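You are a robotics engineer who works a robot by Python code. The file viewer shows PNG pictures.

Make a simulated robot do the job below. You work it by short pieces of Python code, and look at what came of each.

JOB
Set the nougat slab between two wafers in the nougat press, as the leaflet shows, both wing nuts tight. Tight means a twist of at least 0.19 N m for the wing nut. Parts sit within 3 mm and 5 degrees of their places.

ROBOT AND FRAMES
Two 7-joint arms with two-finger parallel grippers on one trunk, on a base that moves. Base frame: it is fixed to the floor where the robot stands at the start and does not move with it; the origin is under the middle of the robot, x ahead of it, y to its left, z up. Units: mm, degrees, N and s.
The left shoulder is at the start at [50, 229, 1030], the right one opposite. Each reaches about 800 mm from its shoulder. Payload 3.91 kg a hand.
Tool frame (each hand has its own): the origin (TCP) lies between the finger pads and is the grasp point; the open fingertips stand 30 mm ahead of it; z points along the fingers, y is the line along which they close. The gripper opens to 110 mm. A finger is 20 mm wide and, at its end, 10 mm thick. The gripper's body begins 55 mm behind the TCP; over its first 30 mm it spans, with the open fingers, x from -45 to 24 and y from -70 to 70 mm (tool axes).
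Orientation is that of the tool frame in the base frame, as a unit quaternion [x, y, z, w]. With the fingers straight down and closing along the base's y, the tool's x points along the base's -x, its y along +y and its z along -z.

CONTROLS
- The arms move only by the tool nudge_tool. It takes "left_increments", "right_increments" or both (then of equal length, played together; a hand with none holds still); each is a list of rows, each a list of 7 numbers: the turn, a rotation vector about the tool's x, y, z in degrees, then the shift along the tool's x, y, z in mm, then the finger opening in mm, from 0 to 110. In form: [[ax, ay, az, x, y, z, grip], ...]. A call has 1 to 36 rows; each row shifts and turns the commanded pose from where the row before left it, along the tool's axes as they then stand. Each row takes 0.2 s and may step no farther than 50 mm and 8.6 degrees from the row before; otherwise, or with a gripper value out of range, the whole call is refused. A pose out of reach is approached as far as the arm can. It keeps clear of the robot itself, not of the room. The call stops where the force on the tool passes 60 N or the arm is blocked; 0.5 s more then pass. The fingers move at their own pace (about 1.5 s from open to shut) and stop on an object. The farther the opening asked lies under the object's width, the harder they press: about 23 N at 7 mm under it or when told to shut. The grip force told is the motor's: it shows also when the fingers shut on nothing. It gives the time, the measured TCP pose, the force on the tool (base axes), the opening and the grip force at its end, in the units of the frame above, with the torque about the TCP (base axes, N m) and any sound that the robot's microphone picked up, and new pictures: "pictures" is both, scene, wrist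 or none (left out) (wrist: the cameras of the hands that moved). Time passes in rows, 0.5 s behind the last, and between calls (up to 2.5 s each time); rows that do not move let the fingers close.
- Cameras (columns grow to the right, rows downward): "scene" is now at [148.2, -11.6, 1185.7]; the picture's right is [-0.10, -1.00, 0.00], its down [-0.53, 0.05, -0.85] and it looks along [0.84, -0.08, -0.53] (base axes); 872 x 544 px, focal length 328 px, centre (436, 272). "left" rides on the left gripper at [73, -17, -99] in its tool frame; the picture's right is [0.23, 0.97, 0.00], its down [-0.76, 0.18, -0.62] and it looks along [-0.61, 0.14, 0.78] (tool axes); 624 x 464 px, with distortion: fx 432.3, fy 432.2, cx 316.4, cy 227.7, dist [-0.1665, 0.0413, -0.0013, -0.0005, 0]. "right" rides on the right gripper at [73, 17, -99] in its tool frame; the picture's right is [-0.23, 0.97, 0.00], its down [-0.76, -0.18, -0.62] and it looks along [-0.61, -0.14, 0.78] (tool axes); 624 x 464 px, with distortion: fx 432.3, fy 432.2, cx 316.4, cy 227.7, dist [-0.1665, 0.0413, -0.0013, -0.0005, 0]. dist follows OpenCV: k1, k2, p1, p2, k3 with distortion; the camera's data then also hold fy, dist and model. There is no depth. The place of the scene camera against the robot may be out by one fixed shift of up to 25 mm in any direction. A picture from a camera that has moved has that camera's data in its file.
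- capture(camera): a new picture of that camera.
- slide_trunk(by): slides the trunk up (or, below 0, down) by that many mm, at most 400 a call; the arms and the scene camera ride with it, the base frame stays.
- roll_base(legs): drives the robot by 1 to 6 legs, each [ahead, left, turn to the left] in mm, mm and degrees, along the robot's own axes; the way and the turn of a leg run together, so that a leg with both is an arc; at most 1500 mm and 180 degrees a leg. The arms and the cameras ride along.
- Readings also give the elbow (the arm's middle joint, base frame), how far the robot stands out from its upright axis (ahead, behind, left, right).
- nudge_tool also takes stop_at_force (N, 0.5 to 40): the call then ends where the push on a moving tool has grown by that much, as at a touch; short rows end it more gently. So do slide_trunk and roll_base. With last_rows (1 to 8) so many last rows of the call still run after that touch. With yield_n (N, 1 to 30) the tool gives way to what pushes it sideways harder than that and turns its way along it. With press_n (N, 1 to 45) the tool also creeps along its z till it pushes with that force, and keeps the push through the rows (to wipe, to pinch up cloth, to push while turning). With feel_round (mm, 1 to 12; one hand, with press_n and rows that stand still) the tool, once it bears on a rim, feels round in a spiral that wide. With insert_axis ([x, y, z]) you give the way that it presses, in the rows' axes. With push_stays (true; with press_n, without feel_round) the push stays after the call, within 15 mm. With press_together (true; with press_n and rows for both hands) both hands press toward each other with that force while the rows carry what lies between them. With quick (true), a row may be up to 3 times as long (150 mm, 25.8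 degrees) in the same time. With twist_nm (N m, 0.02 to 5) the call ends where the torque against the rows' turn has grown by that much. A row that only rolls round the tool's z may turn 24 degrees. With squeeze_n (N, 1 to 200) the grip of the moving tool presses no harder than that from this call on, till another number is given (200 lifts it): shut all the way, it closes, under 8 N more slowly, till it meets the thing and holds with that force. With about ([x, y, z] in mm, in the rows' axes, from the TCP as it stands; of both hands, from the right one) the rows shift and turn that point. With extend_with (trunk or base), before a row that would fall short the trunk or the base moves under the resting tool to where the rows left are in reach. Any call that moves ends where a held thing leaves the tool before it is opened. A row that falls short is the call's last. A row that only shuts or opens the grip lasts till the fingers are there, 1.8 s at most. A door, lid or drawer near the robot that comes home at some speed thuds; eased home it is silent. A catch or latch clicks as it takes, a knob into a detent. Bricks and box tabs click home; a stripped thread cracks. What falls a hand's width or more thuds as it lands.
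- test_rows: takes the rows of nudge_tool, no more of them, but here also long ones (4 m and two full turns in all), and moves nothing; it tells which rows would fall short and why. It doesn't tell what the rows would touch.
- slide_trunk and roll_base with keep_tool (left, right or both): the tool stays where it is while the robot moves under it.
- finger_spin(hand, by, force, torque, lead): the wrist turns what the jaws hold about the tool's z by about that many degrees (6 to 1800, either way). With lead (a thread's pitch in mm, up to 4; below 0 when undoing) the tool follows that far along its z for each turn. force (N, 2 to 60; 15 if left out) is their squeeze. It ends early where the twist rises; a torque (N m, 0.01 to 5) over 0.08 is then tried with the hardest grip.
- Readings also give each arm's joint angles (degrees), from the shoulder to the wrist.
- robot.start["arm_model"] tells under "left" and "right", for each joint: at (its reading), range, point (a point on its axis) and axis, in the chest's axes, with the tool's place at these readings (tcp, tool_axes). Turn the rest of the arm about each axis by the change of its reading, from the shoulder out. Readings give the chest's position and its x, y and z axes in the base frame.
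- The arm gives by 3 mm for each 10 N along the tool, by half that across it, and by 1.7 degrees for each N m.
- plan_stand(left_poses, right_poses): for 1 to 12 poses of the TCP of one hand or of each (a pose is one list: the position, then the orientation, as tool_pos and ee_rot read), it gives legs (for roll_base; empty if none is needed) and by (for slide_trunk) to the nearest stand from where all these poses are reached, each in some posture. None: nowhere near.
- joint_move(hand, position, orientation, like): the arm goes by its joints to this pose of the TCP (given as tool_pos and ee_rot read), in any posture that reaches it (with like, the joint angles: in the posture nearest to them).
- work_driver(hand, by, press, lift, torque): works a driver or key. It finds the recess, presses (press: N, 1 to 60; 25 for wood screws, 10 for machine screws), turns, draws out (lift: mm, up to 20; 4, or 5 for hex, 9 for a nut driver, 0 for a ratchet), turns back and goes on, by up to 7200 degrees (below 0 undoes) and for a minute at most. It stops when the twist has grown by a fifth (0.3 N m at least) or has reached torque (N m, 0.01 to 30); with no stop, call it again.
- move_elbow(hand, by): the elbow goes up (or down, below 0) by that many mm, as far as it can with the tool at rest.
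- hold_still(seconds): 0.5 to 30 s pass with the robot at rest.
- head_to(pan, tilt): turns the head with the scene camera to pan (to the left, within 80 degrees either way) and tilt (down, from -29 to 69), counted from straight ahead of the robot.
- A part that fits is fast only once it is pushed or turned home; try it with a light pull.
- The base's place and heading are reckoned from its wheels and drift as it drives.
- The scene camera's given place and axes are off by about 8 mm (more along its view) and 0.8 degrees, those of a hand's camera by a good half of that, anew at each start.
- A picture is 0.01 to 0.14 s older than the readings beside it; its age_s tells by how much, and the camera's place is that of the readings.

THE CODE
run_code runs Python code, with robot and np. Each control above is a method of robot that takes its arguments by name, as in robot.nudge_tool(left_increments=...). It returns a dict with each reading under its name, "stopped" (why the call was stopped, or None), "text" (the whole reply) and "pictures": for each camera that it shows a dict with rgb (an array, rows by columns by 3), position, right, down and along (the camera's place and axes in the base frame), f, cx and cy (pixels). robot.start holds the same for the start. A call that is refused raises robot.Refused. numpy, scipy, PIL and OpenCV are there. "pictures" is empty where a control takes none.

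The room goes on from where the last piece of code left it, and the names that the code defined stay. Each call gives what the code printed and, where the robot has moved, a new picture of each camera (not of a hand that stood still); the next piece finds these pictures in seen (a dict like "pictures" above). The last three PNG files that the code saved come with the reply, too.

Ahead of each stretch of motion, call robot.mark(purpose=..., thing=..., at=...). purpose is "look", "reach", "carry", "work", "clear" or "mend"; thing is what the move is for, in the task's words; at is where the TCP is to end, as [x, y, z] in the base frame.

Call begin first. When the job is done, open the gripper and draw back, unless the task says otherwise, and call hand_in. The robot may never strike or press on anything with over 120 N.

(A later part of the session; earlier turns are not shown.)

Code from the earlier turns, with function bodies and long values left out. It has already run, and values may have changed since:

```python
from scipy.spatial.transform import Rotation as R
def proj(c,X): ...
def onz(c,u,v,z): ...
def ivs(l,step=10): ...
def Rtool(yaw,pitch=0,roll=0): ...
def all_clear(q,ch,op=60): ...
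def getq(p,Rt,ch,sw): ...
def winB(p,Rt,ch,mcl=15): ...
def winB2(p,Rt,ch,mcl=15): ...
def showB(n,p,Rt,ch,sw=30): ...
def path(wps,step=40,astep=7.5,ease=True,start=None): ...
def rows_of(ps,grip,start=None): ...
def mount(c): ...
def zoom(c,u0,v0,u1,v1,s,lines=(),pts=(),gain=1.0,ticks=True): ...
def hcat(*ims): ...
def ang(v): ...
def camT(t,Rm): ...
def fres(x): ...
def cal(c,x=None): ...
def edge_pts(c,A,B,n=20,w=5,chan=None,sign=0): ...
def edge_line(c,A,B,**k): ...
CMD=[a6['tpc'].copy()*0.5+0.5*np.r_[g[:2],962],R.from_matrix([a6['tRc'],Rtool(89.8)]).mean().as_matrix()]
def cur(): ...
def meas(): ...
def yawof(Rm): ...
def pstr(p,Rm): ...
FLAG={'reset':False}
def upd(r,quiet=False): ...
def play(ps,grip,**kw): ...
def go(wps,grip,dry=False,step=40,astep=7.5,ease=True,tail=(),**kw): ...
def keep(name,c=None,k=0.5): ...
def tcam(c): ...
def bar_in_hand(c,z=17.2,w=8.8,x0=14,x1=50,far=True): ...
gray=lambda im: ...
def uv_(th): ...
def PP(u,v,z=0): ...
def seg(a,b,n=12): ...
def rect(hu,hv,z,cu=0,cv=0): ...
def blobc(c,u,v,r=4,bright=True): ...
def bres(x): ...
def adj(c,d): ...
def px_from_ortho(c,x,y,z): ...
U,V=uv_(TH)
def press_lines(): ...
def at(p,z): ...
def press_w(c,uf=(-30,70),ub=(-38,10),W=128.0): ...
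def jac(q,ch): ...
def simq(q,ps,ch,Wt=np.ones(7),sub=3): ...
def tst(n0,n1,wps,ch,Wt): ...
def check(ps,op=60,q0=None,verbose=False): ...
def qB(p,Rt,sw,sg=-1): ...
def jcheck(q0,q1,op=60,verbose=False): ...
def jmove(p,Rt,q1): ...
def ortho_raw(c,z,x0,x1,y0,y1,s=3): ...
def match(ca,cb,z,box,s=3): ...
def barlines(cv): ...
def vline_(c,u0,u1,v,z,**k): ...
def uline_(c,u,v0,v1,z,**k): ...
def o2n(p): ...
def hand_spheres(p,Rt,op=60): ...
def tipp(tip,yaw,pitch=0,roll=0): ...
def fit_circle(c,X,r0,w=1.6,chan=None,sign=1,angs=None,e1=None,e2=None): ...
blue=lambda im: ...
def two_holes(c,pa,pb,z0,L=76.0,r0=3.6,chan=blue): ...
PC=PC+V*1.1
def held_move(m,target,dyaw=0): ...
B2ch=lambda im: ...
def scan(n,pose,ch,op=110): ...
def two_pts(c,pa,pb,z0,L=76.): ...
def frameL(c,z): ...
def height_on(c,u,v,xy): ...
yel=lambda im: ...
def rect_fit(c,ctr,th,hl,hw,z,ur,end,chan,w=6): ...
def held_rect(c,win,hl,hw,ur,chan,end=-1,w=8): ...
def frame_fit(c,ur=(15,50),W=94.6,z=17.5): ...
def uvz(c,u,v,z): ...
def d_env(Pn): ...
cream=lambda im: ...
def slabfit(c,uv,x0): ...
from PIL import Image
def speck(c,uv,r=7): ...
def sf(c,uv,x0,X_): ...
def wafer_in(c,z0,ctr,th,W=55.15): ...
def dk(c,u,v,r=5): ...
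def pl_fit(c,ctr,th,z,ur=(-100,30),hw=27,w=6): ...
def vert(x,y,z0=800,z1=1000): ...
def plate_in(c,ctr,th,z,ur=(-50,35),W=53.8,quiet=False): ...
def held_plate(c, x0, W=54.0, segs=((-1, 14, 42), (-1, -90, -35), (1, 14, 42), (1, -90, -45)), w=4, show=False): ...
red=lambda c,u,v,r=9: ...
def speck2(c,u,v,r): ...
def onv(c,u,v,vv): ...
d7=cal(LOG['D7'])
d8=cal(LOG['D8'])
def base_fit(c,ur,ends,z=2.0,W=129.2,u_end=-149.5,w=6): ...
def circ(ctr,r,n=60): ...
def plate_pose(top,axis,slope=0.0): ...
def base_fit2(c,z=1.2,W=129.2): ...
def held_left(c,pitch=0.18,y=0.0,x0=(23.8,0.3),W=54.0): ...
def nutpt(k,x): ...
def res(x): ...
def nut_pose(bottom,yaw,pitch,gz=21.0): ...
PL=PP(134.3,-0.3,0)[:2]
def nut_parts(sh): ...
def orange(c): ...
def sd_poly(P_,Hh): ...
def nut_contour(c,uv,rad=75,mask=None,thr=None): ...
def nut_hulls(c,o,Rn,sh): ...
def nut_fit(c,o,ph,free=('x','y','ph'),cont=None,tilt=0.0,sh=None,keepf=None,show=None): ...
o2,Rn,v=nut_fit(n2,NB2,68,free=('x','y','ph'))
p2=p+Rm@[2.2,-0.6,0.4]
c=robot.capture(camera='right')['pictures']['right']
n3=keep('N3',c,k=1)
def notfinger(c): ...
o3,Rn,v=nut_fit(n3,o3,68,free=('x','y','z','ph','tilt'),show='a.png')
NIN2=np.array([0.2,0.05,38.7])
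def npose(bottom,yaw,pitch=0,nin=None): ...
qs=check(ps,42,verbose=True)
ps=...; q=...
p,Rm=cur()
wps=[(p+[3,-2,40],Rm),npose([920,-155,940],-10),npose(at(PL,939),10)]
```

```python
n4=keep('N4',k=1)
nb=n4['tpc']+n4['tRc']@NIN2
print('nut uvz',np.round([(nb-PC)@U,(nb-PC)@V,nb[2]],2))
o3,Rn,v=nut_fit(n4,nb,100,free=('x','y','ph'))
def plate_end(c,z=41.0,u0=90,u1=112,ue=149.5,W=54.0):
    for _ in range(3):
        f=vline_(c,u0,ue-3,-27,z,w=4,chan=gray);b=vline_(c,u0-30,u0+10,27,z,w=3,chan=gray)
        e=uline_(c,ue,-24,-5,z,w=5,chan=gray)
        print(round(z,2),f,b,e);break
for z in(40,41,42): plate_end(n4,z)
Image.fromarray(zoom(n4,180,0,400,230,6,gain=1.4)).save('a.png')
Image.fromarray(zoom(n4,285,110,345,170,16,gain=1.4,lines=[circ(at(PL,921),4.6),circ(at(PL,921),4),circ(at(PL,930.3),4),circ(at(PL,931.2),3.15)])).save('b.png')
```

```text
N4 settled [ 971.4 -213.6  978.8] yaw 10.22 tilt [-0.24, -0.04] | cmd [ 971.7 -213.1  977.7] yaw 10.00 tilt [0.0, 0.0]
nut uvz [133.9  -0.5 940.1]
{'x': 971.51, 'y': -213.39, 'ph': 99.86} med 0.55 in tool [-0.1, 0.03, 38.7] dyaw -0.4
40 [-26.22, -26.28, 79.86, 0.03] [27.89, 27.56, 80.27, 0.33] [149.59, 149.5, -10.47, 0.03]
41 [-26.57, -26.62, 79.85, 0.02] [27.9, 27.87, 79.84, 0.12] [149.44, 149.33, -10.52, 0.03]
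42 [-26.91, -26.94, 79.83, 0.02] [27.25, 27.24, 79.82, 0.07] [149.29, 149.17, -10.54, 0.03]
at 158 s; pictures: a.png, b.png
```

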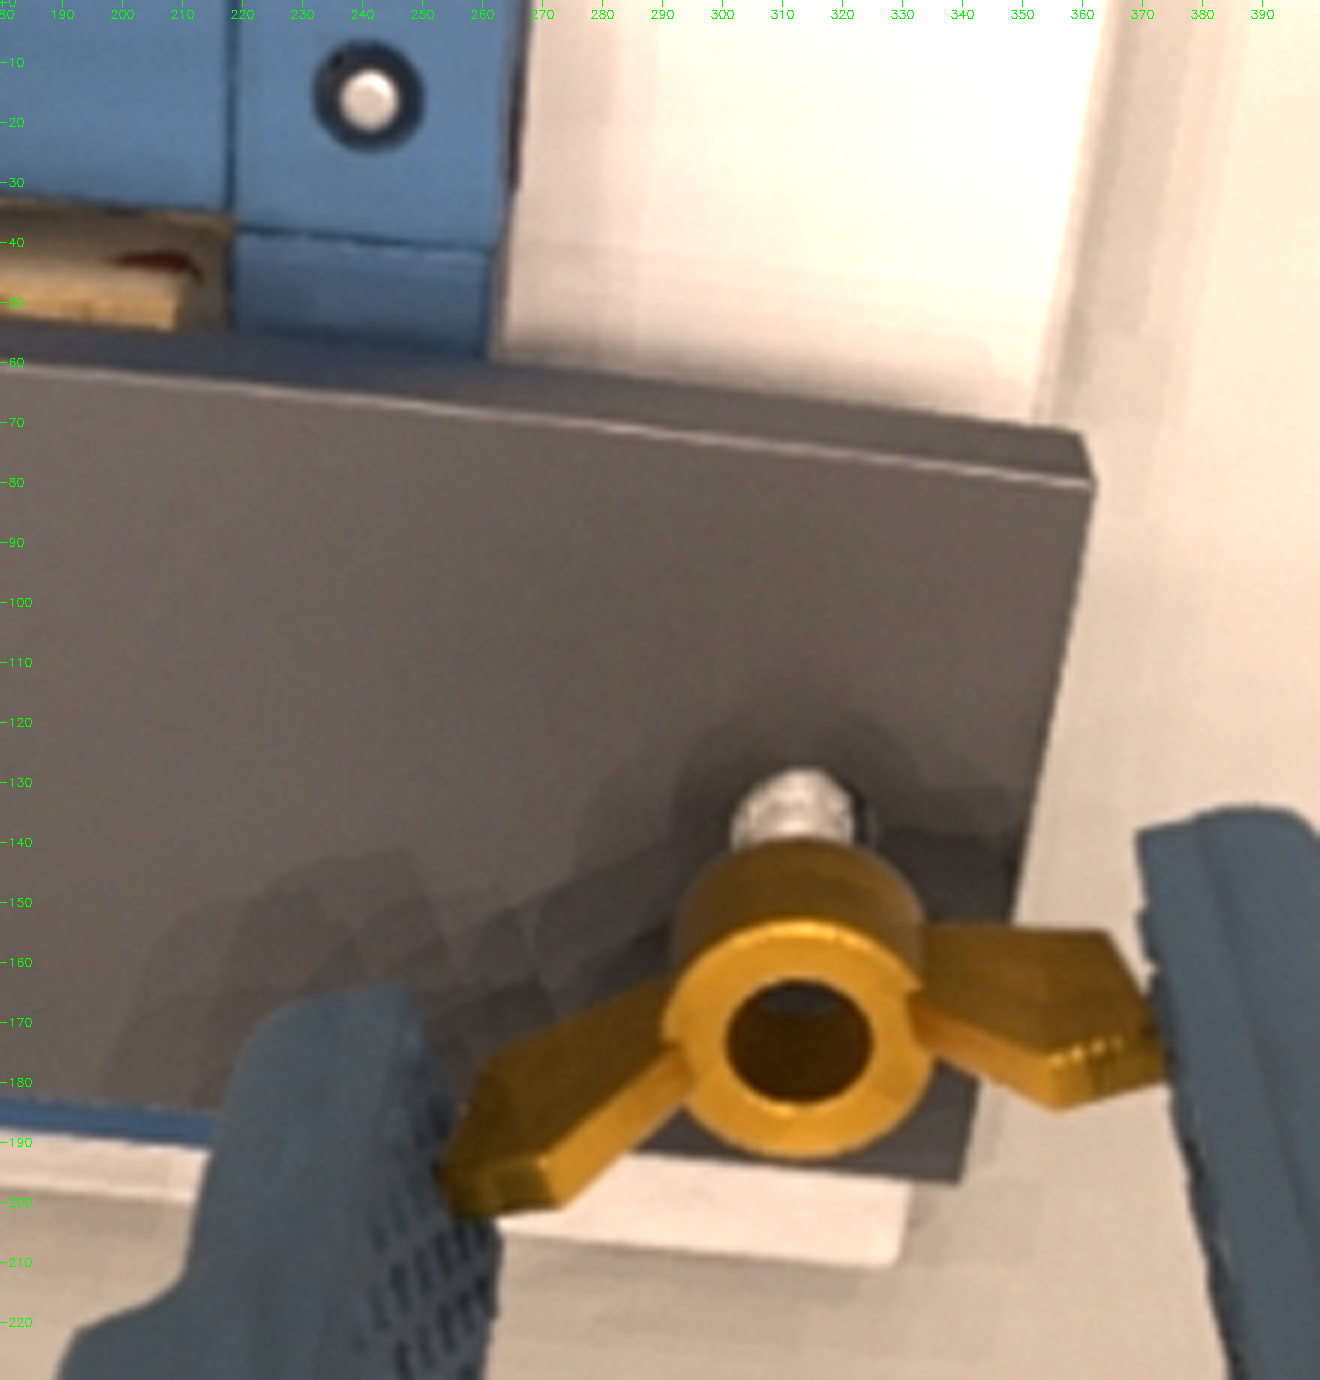

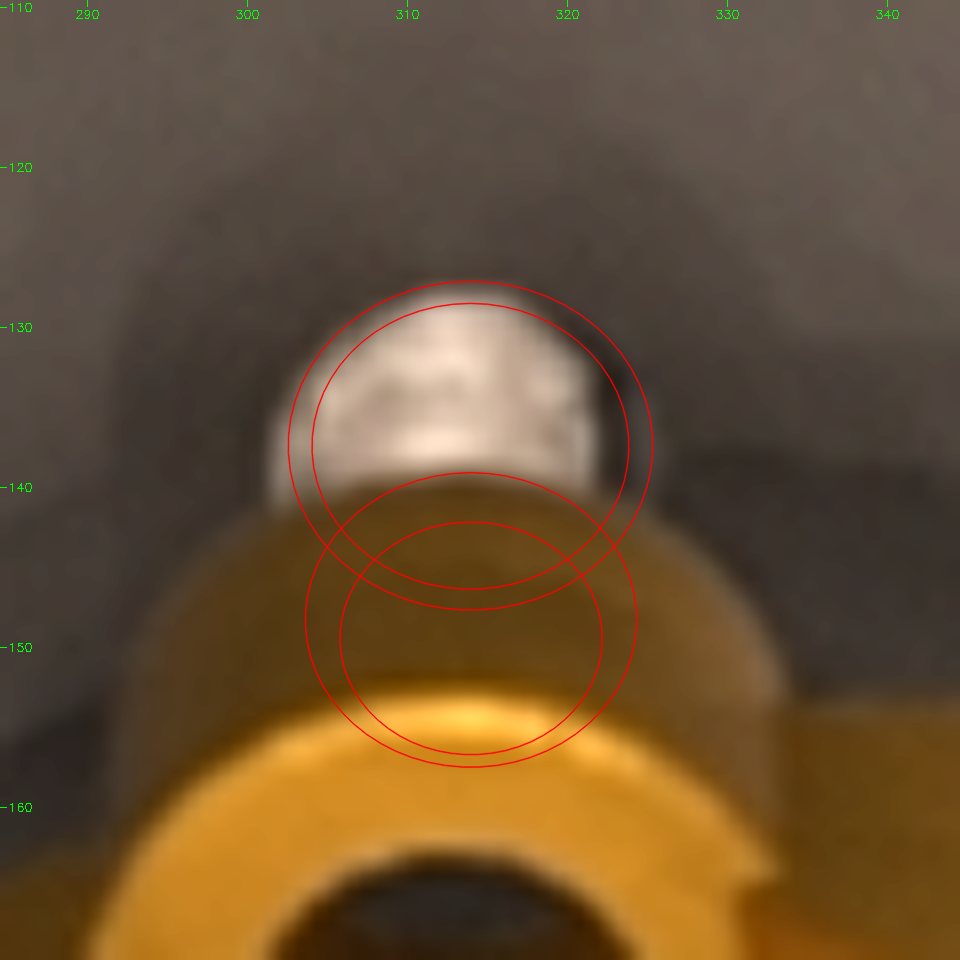

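```python
c=n4
for z in(896,897,898):
    X_,rr,md=fit_circle(c,onz(c,241,16,z),2.0,w=0.9,chan=gray,sign=-1);print(z,'pin',np.round([(X_-PC)@U,(X_-PC)@V],2),rr)
for z in(0.5,1.2,2): print(z,'base back',vline_(c,115,145,64.3,z,w=4,chan=gray),'end',uline_(c,151.5,-45,-25,z,w=5,chan=gray))
for cc in(d7,d8):
    zb,vm,ue=base_fit(cc,(-85,-60) if cc is d7 else (-140,-80),[(-55,-25),(20,50)])
    for sv in(-38,38):
        X_,rr,md=fit_circle(cc,PP(-98,vm+sv,zb+16),2.0,w=1.1,chan=gray,sign=-1);print('  pin',np.round([(X_-PC)@U-ue,(X_-PC)@V-vm],2),rr)
for vv in(-0.8,-0.3,0.2):
    a=onv(c,301.5,138.5,vv);b=onv(c,321.8,137,vv);print(vv,np.round([(a-PC)@U,(b-PC)@U,(a+b-2*PC)@U/2,a[2],b[2]],2))
print('wafer end',uvz(c,209.3,50,911.5),'slab end',uvz(c,213,46,906),'bar inner',uvz(c,218.5,40,898.4))
```

```text
896 pin [100.  -38.7] 1.83
897 pin [100.1 -39. ] 1.82
898 pin [100.3 -39.2] 1.81
0.5 base back [64.9, 64.6, 80.36, 0.05] end [149.6, 150.61, -7.3, 0.33]
1.2 base back [64.33, 64.1, 80.24, 0.05] end [149.55, 150.69, -6.94, 0.3]
2 base back [63.74, 63.53, 80.19, 0.05] end [149.56, 150.61, -7.2, 0.28]
base z 881.11 vmid 0.06 ang 79.83 79.54 sd 0.05 0.02 end [[-148.25, -148.32, -10.34, 0.03], [-148.15, -148.07, -10.04, 0.02]]
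  pin [ 50.8 -38.4] 1.84
  pin [50.9 37.9] 1.89
base z 881.19 vmid -1.97 ang 79.6 79.26 sd 0.05 0.08 end [[-148.8, -149.07, -10.71, 0.05], [-148.97, -149.04, -10.34, 0.03]]
  pin [ 50.6 -38.1] 1.83
  pin [50.6 38. ] 1.86
-0.8 [129.3 137.4 133.4 924.1 920.8]
-0.3 [129.3 137.5 133.4 923.1 919.7]
0.2 [129.3 137.6 133.5 922.1 918.7]
wafer end [90.33, -28.28] slab end [90.69, -28.36] bar inner [91.47, -28.85]
at 158 s; pictures: none, as the robot has not moved
```

```python
p,Rm=cur()
R2=Rtool(10.2,0);p2=p+30*Rm[:,2]-30*R2[:,2]-0.35*U-0.35*V
zs=[2.5,5,6.5,7.5,8.3,9.1,9.9,10.7,11.5,12.3,13.1]
r=play([(p2+[0,0,-z],R2) for z in zs],0,stop_at_force=2.5)
c=robot.capture(camera='right')['pictures']['right']
n5=keep('N5',c,k=1)
nb=n5['tpc']+n5['tRc']@NIN2;print('nut uvz',np.round([(nb-PC)@U,(nb-PC)@V,nb[2]],2))
o3,Rn,v=nut_fit(n5,nb,100,free=('x','y','ph'))
Image.fromarray(np.hstack([zoom(cc,240,110,390,215,6,gain=1.4) for cc in(n4,n5)])).save('a.png')
```

```text
t 160.2 | meas [ 968.1 -213.7  971.5] yaw 10.10 tilt [-0.11, -0.01] F [-0.3, 0.4, 0.4] T [-0.02, -0.01, -0.03] open 40.9 gf 14.4
  q [  16.  122.  -63.  106.  -62.   44. -151.] el [792.4, -338.0, 1371.6] sw 38 cl [158. 122. 107. 182.] chz 1223.2
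   right joints allow a turn about the tool's z of: [360.0, -20.0] | stopped in row 6 (right hand): the force on the tool changed by as much as was asked; the commanded pose now lies on the row's line, as far along as the tool got
N5 settled [ 970.1 -213.6  972.7] yaw 10.12 tilt [-0.12, -0.04] | cmd [ 968.1 -213.7  971.5] yaw 10.10 tilt [-0.11, -0.01]
nut uvz [133.5  -1.7 934. ]
{'x': 970.26, 'y': -213.46, 'ph': 99.94} med 0.60 in tool [-0.12, 0.07, 38.7] dyaw -0.2
at 160 s; pictures: scene, right, a.png
```

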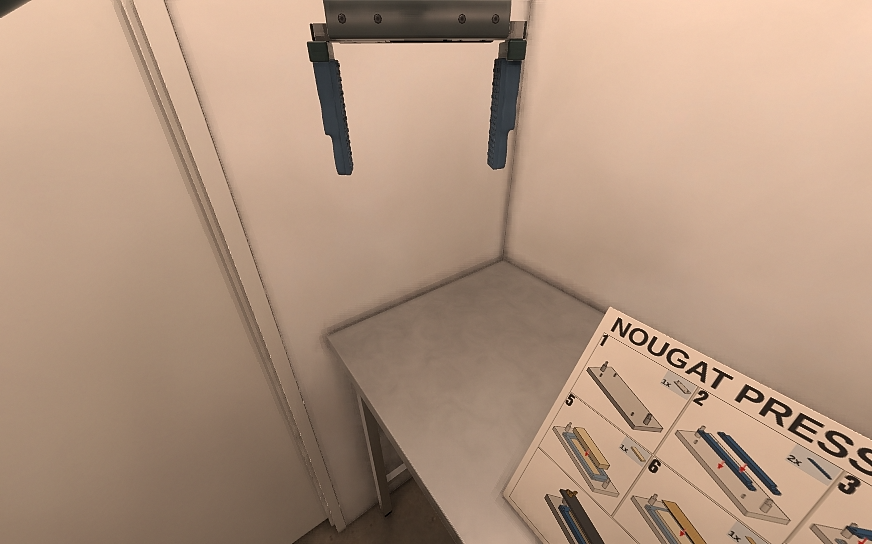

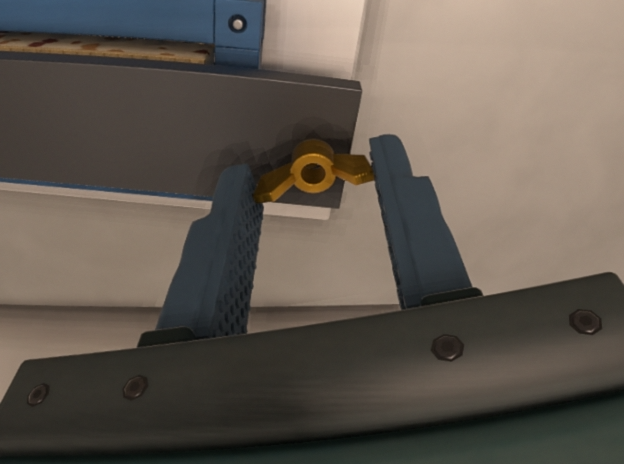

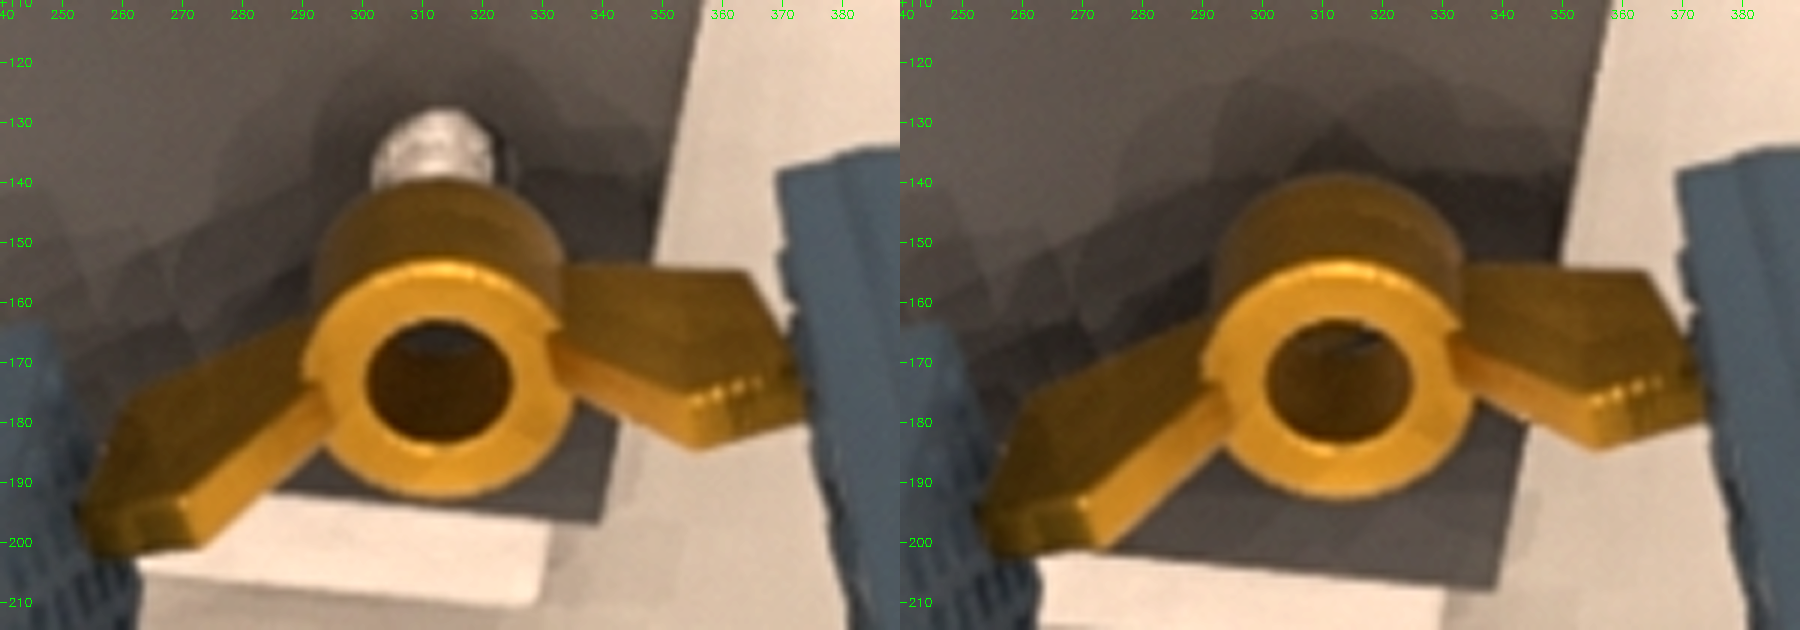

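```python
def left_loc(c,uvpin):
    X_,rr,md=fit_circle(c,onz(c,*uvpin,897),1.85,w=0.9,chan=gray,sign=-1);pu,pv=(X_-PC)@U,(X_-PC)@V
    bb=vline_(c,135,148,64.3,1.2,w=4,chan=gray);pb=vline_(c,125,146,27.5,41,w=3,chan=gray);pe=uline_(c,149.5,-24,-5,41,w=5,chan=gray)
    print('pin %.2f %.2f'%(pu,pv),'base back',bb,'plate back',pb,'end',pe)
left_loc(n4,(241,16));left_loc(n5,(237.5,24))
# pin spacing to plate end etc. as a scale check
for c in(n4,n5):
    print(uline_(c,109.3,-45,-32,18.3,w=4),uline_(c,151,-50,-30,1.2,w=5,chan=gray))
Image.fromarray(zoom(n5,285,135,345,195,16,gain=2.2,lines=[circ(at(PP(133.5,-1.2,0),931.8),3.15),circ(nb,4.3)])).save('b.png')
```

```text
pin 100.15 -38.96 base back [64.13, 64.1, 79.94, 0.04] plate back [27.42, 27.33, 80.03, 0.06] end [149.44, 149.33, -10.52, 0.03]
pin 99.29 -38.42 base back [64.59, 64.59, 79.78, 0.06] plate back [27.95, 27.92, 79.89, 0.04] end [148.64, 148.5, -10.61, 0.02]
[109.83, 109.56, -11.39, 0.47] [149.76, 149.69, -10.41, 0.04]
[109.76, 109.76, -10.19, 0.03] [149.69, 150.25, -8.58, 0.2]
at 160 s; pictures: b.png
```

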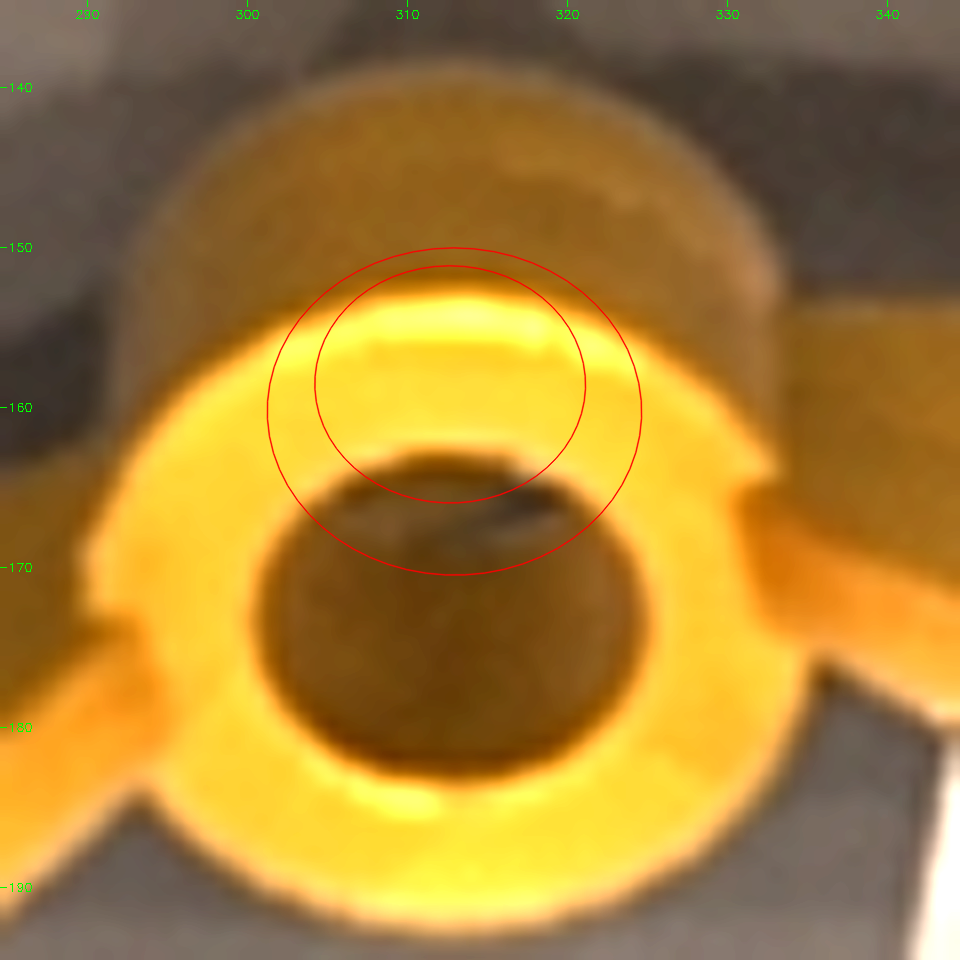

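```python
p,Rm=cur()
p2=p-0.75*U+0.8*V
r=play([(p2,Rm)],0)
c=robot.capture(camera='right')['pictures']['right']
n6=keep('N6',c,k=1)
NIN2=np.array([0.0,0.05,38.7])
nb=n6['tpc']+n6['tRc']@NIN2;print('nut uvz',np.round([(nb-PC)@U,(nb-PC)@V,nb[2]],2))
left_loc(n6,(238.5,22))
Image.fromarray(zoom(n6,285,125,345,195,14,gain=2.2)).save('b.png')
```

```text
t 160.5 | meas [ 968.6 -214.   972. ] yaw 10.10 tilt [-0.11, -0.01] F [0.0, 0.0, -1.2] T [-0.01, 0.0, 0.0] open 40.9 gf 13.6
  q [  16.  122.  -63.  106.  -61.   44. -151.] el [791.2, -337.4, 1369.6] sw 38 cl [158. 122. 107. 182.] chz 1223.2
   right joints allow a turn about the tool's z of: [360.0, -20.0]
N6 settled [ 969.9 -215.   971.8] yaw 10.02 tilt [-0.21, -0.05] | cmd [ 970.8 -214.5  972.7] yaw 10.12 tilt [-0.12, -0.04]
nut uvz [132.3  -1.5 933.1]
pin 98.71 -38.79 base back [63.9, 63.93, 79.64, 0.06] plate back [27.24, 27.29, 79.67, 0.04] end [148.01, 147.89, -10.57, 0.02]
at 161 s; pictures: scene, b.png
```

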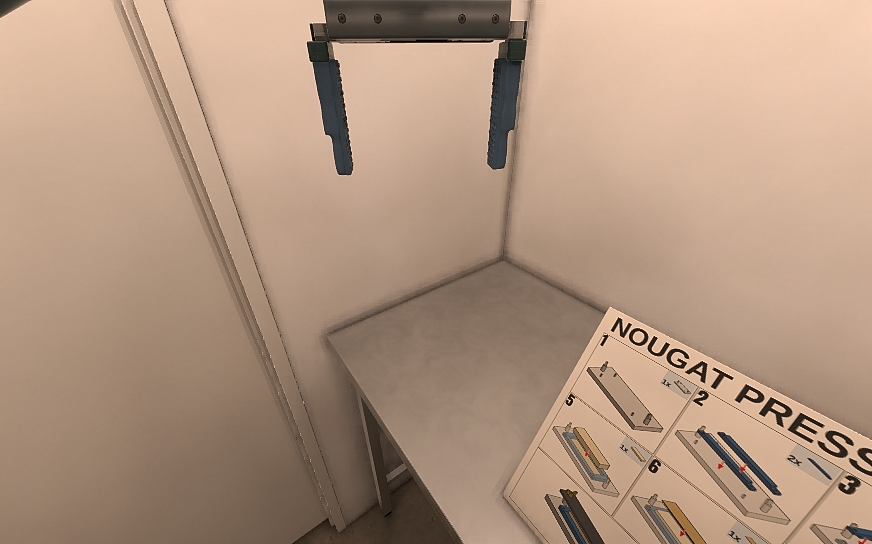

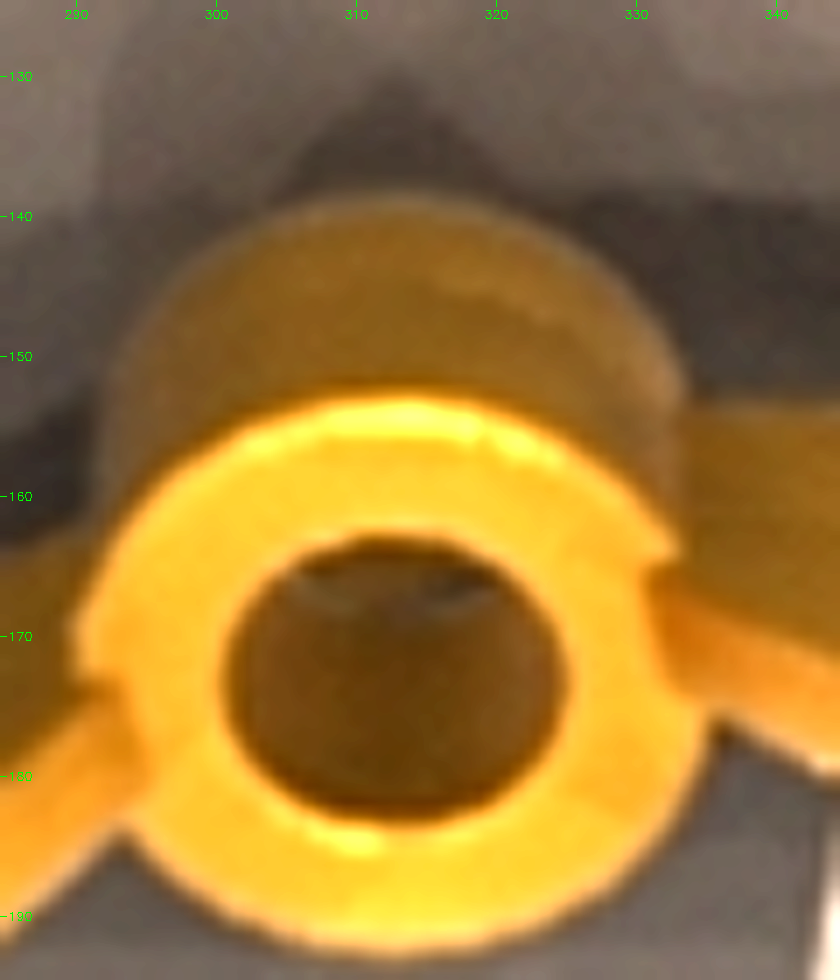

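```python
p,Rm=cur()
p2=p-0.2*U+1.0*V
zs=[0,0.7,1.4,2.1,2.8,3.5,4.2,5.0]
r=play([(p2+[0,0,-z],Rm) for z in zs],0,stop_at_force=3)
c=robot.capture(camera='right')['pictures']['right']
n7=keep('N7',c,k=1)
nb=n7['tpc']+n7['tRc']@NIN2;print('nut uvz',np.round([(nb-PC)@U,(nb-PC)@V,nb[2]],2))
left_loc(n7,(238.5,22))
Image.fromarray(zoom(n7,285,125,345,195,14,gain=2.2)).save('b.png')
```

```text
t 162.3 | meas [ 969.9 -214.3  966.9] yaw 10.10 tilt [-0.11, -0.01] F [-0.7, 0.0, -0.3] T [0.03, 0.01, -0.01] open 40.9 gf 14.4
  q [  16.  122.  -63.  105.  -62.   44. -151.] el [792.0, -335.1, 1368.1] sw 38 cl [158. 120. 106. 177.] chz 1223.2
   right joints allow a turn about the tool's z of: [360.0, -20.0]
N7 settled [ 970.5 -213.6  968. ] yaw 10.00 tilt [-0.2, -0.09] | cmd [ 970.9 -215.4  966.8] yaw 10.02 tilt [-0.21, -0.05]
nut uvz [133.8  -1.2 929.2]
pin 100.94 -39.61 base back [63.24, 63.28, 79.65, 0.05] plate back [26.64, 26.62, 79.84, 0.02] end [150.03, 149.88, -10.65, 0.04]
at 162 s; pictures: scene, right, b.png
```

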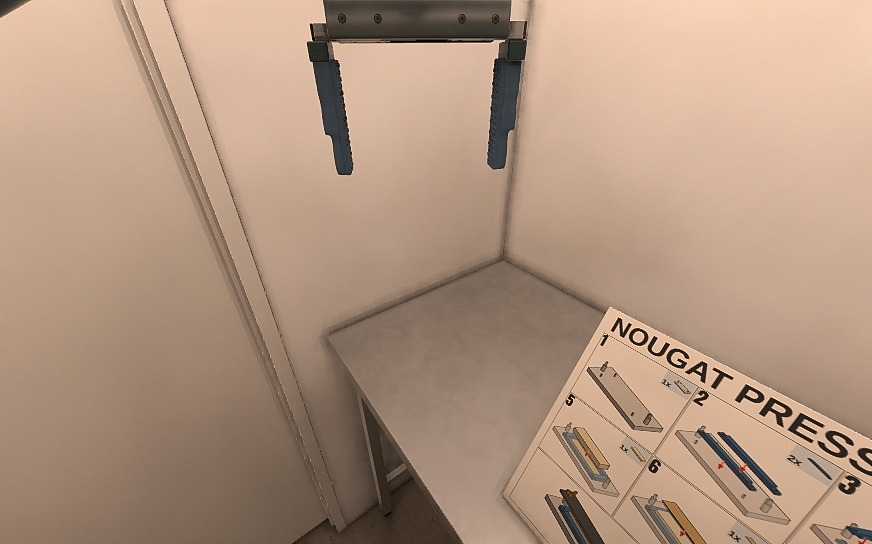

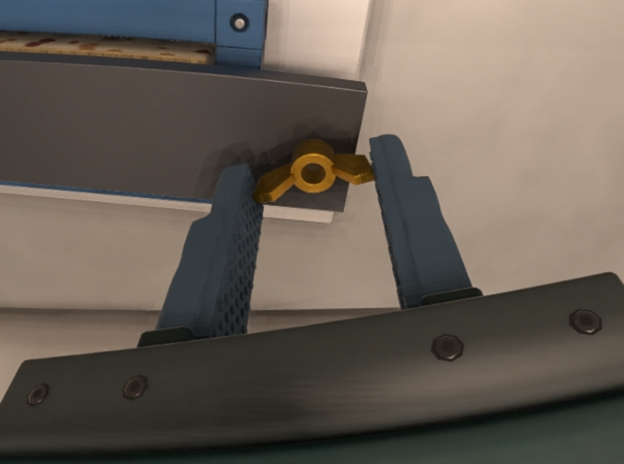

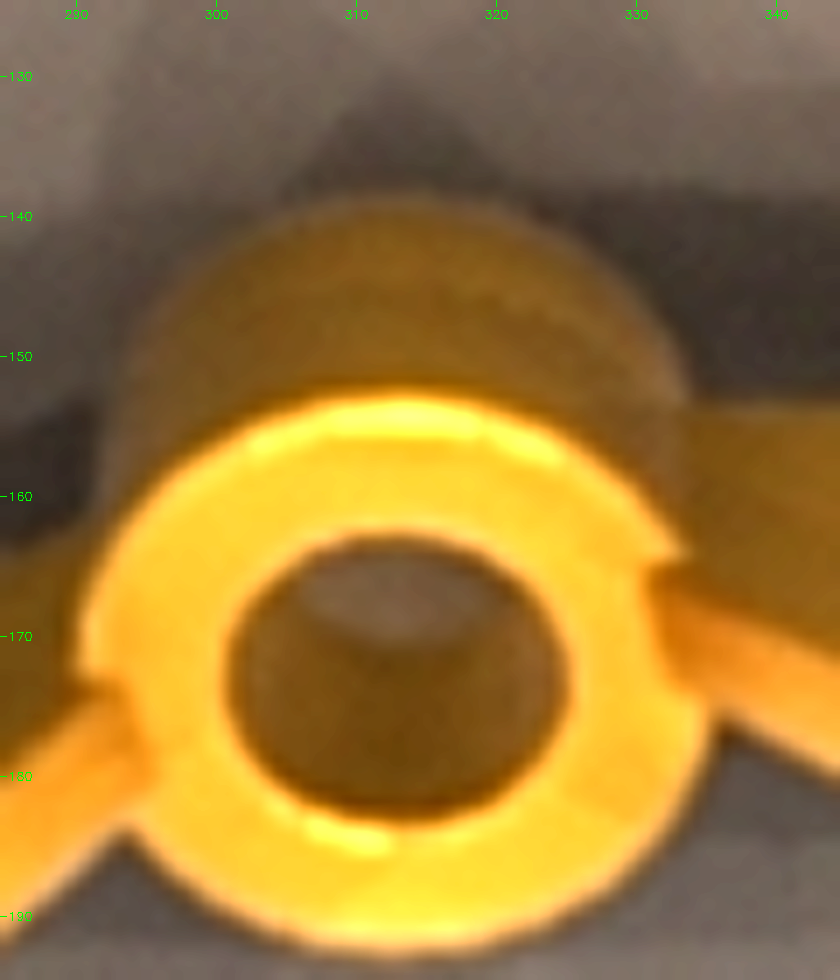

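```python
p,Rm=cur()
p2=p+0.3*U-0.1*V
zs=[0.8,1.6,2.4,3.2,4.0,4.8,5.6,6.4]
r=play([(p2+[0,0,-z],Rm) for z in zs],0,stop_at_force=3)
c=robot.capture(camera='right')['pictures']['right']
n8=keep('N8',c,k=1)
nb=n8['tpc']+n8['tRc']@NIN2;print('nut uvz',np.round([(nb-PC)@U,(nb-PC)@V,nb[2]],2))
left_loc(n8,(238.5,23))
Image.fromarray(zoom(n8,285,125,345,195,14,gain=2.2)).save('b.png')
```

```text
t 163.5 | meas [ 969.  -214.5  965.9] yaw 10.10 tilt [-0.22, -0.13] F [1.8, 2.4, -0.5] T [0.04, -0.01, 0.0] open 40.9 gf 13.3
  q [  16.  122.  -63.  106.  -62.   43. -151.] el [791.0, -338.8, 1366.7] sw 38 cl [158. 121. 105. 177.] chz 1223.1
   right joints allow a turn about the tool's z of: [360.0, -20.0] | stopped in row 4 (right hand): the force on the tool changed by as much as was asked; the commanded pose now lies on the row's line, as far along as the tool got
N8 settled [ 971.7 -215.7  966.5] yaw 10.06 tilt [-0.27, -0.17] | cmd [ 969.  -214.5  965.9] yaw 10.10 tilt [-0.22, -0.13]
nut uvz [132.    0.4 927.8]
pin 98.66 -38.00 base back [64.46, 64.38, 80.18, 0.07] plate back [27.82, 27.76, 79.95, 0.03] end [148.02, 147.91, -10.54, 0.02]
at 164 s; pictures: scene, b.png
```

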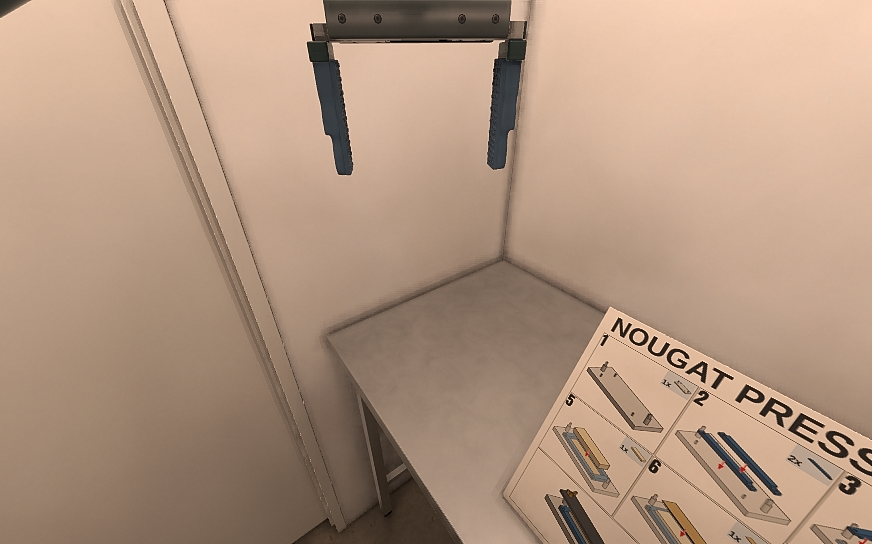

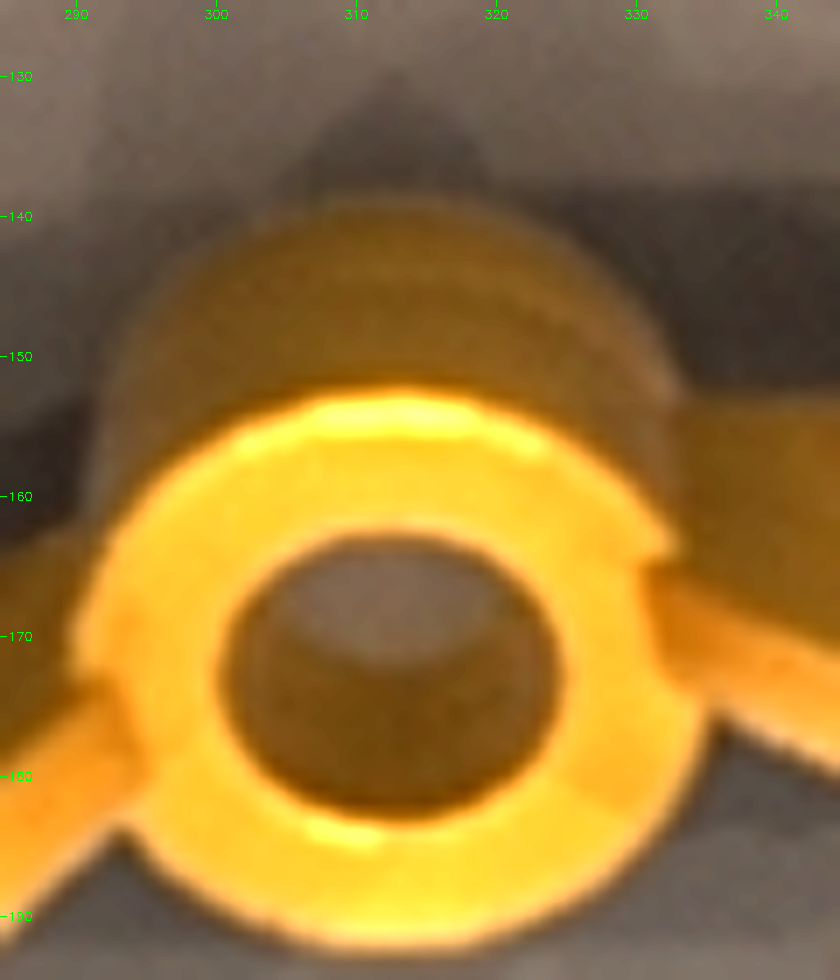

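```python
def raw(rows,**kw):
    p,Rm=cur()
    r=robot.nudge_tool(right_increments=[[float(a) for a in w] for w in rows],**kw);upd(r)
    for w in rows: p=p+Rm@np.array(w[3:6],float);Rm=Rm@R.from_rotvec(np.radians(w[:3])).as_matrix()
    if r['stopped'] or any(k in kw for k in('press_n','yield_n')): CMD[:]=meas();FLAG['reset']=True
    else: CMD[:]=[p,Rm]
    return r
robot.mark(purpose='work',thing='wing nut (left)',at=[float(a) for a in cur()[0]])
rows=[[0,0,a,0,0,0,0] for a in [6,12]+[16]*11+[6]]
print(sum(w[2] for w in rows),robot.test_rows(right_increments=rows)['text'])
r=raw(rows,press_n=3,twist_nm=0.15)
```

```text
200 every row is in reach
t 166.7 | meas [ 968.1 -213.5  965. ] yaw 169.90 tilt [0.11, -0.01] F [-2.1, 3.8, 2.7] T [0.07, 0.04, 0.03] open 40.9 gf 14.4
  q [-23. 137. -55. 106.  -5.  26.   7.] el [814.0, -206.4, 1412.9] sw 2 cl [291. 122. 118. 177.] chz 1224.0
   right joints allow a turn about the tool's z of: [200.0, -220.0]
at 167 s; pictures: scene, right
```

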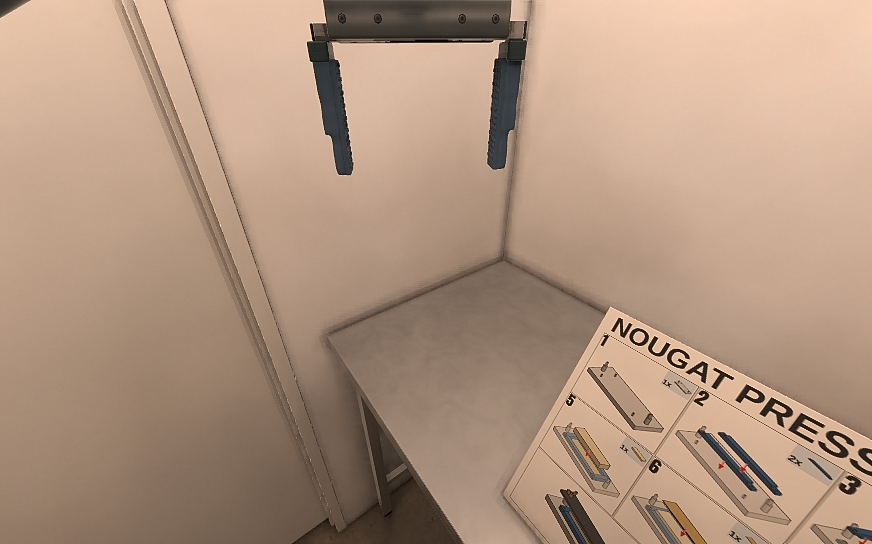

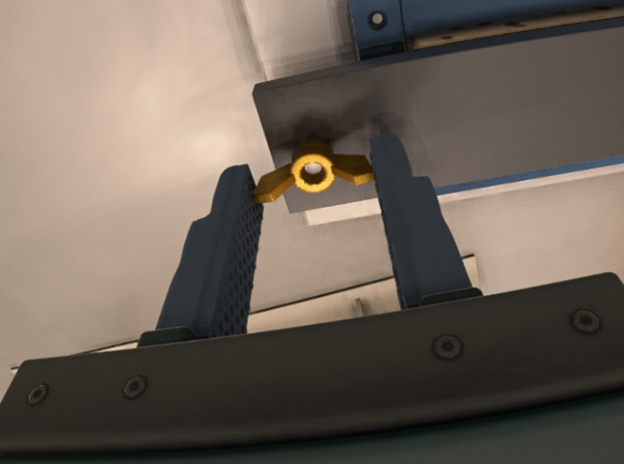

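```python
n9=keep('N9',k=1)
def cycle(dz=0.65,op=51,sh=(0,0)):
    back=[[0,0,0,sh[0],sh[1],0,op]]+[[0,0,-a,0,0,0,op] for a in [6]+[24]*7+[6]]
    fwd=[[0,0,0,0,0,0,0],[0,0,6,0,0,dz/2,0]]+[[0,0,24,0,0,0,0]]*7+[[0,0,6,0,0,dz/2,0]]
    return back+fwd
p,Rm=cur();d=Rm.T@np.array([-0.15,0.3,0])
rows=cycle(sh=d[:2]);print(len(rows),robot.test_rows(right_increments=rows)['text'])
r=raw(rows,twist_nm=0.2)
c=robot.capture(camera='right')['pictures']['right']
n10=keep('N10',c,k=1)
Image.fromarray(np.hstack([zoom(cc,240,110,390,215,6,gain=1.0) for cc in(n9,n10)])).save('a.png')
```

```text
N9 settled [ 969.3 -214.2  965.6] yaw 169.86 tilt [0.22, 0.03] | cmd [ 968.1 -213.5  965. ] yaw 169.90 tilt [0.11, -0.01]
20 every row is in reach
t 172.8 | meas [ 968.6 -214.9  964.8] yaw 169.79 tilt [0.1, -0.12] F [-2.0, 3.2, 0.0] T [0.05, 0.06, 0.06] open 40.9 gf 13.5
  q [-22. 136. -55. 105.  -7.  27.   9.] el [818.9, -208.9, 1412.1] sw 3 cl [287. 121. 119. 175.] chz 1223.9
   right joints allow a turn about the tool's z of: [200.0, -220.0]
N10 settled [ 971.1 -215.5  964.5] yaw 169.73 tilt [0.06, -0.18] | cmd [ 969.2 -213.9  965. ] yaw 169.86 tilt [0.22, 0.03]
at 173 s; pictures: scene, a.png
```

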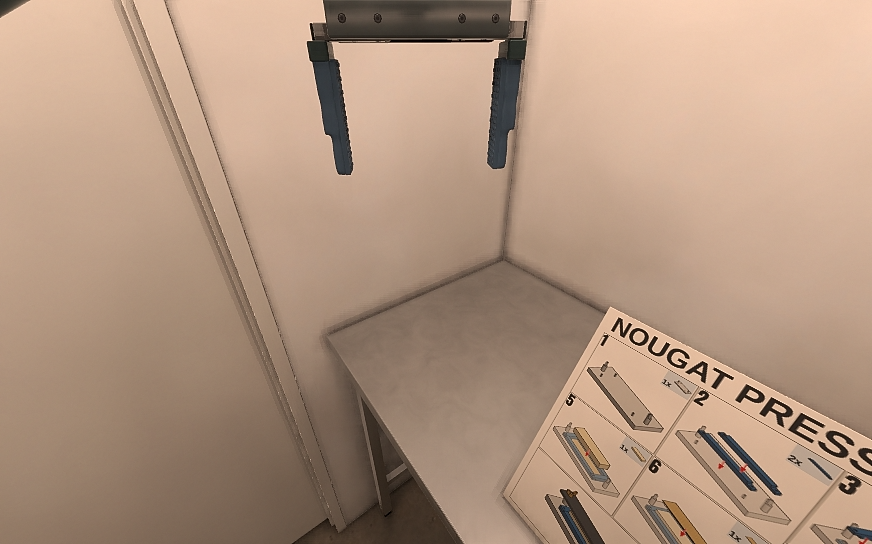

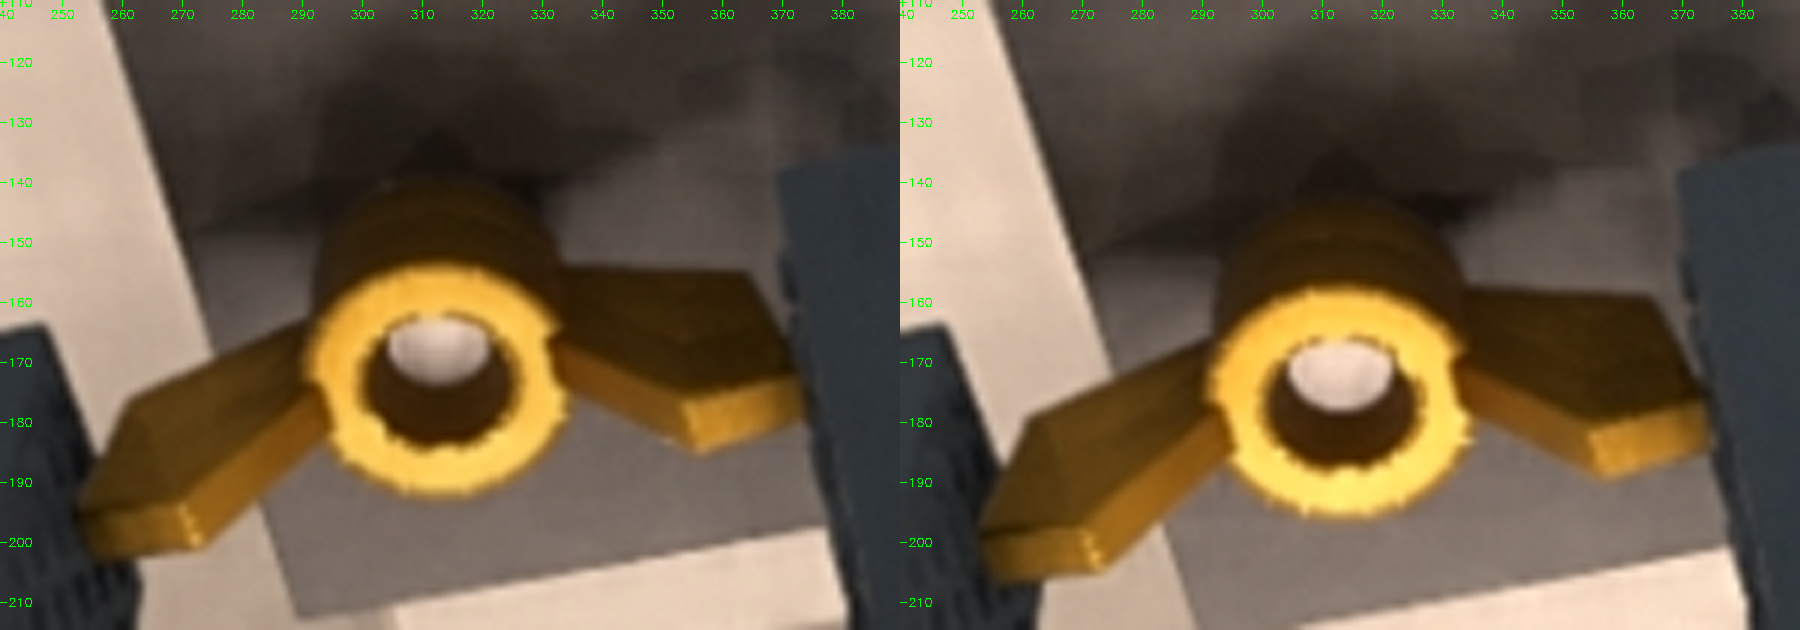

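```python
for i in range(5):
    r=raw(cycle(dz=0.62),twist_nm=0.15)
    if r['stopped']: break
c=robot.capture(camera='right')['pictures']['right']
n11=keep('N11',c,k=1)
Image.fromarray(np.hstack([zoom(cc,270,130,360,215,10,gain=1.0) for cc in(n10,n11)])).save('a.png')
Image.fromarray(c['rgb']).save('b.png')
```

```text
t 178.6 | meas [ 966.8 -213.9  963.8] yaw 169.90 tilt [0.13, 0.22] F [-3.2, 1.2, 2.5] T [0.06, 0.06, -0.03] open 40.9 gf 13.9
  q [-22. 136. -55. 106.  -9.  26.  10.] el [817.6, -214.0, 1413.5] sw 4 cl [283. 123. 117. 175.] chz 1223.6
   right joints allow a turn about the tool's z of: [200.0, -220.0]
t 184.2 | meas [ 968.8 -214.6  963.3] yaw 169.90 tilt [0.12, 0.1] F [-2.3, 1.4, 0.6] T [0.14, 0.08, 0.01] open 40.9 gf 14.8
  q [-22. 135. -55. 106. -10.  26.  11.] el [820.3, -215.4, 1409.4] sw 4 cl [282. 122. 117. 174.] chz 1224.5
   right joints allow a turn about the tool's z of: [200.0, -220.0]
t 190.0 | meas [ 968.4 -214.6  963. ] yaw 169.90 tilt [0.12, 0.1] F [-1.2, 0.6, 3.0] T [0.06, 0.04, 0.03] open 40.9 gf 13.1
  q [-20. 134. -55. 106. -13.  26.  14.] el [816.4, -219.4, 1414.2] sw 5 cl [276. 123. 116. 172.] chz 1223.3
   right joints allow a turn about the tool's z of: [200.0, -220.0]
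t 195.4 | meas [ 968.7 -214.   961.1] yaw 170.13 tilt [0.01, 0.11] F [-0.4, 4.3, 0.5] T [0.22, 0.04, 0.02] open 40.9 gf 15.5
  q [-20. 134. -55. 106. -14.  27.  14.] el [817.9, -221.5, 1411.9] sw 6 cl [276. 123. 116. 173.] chz 1223.0
   right joints allow a turn about the tool's z of: [200.0, -220.0]
t 201.2 | meas [ 969.1 -214.1  960.9] yaw 170.02 tilt [0.12, 0.1] F [-1.1, 2.7, 0.5] T [-0.04, 0.03, 0.01] open 40.9 gf 13.5
  q [-19. 134. -55. 106. -15.  27.  15.] el [815.7, -224.0, 1411.8] sw 6 cl [274. 123. 116. 173.] chz 1222.6
   right joints allow a turn about the tool's z of: [200.0, -220.0]
N11 settled [ 969.9 -214.2  960.8] yaw 169.88 tilt [0.24, 0.11] | cmd [ 971.1 -215.5  961.4] yaw 169.73 tilt [0.06, -0.18]
at 201 s; pictures: scene, a.png, b.png
```

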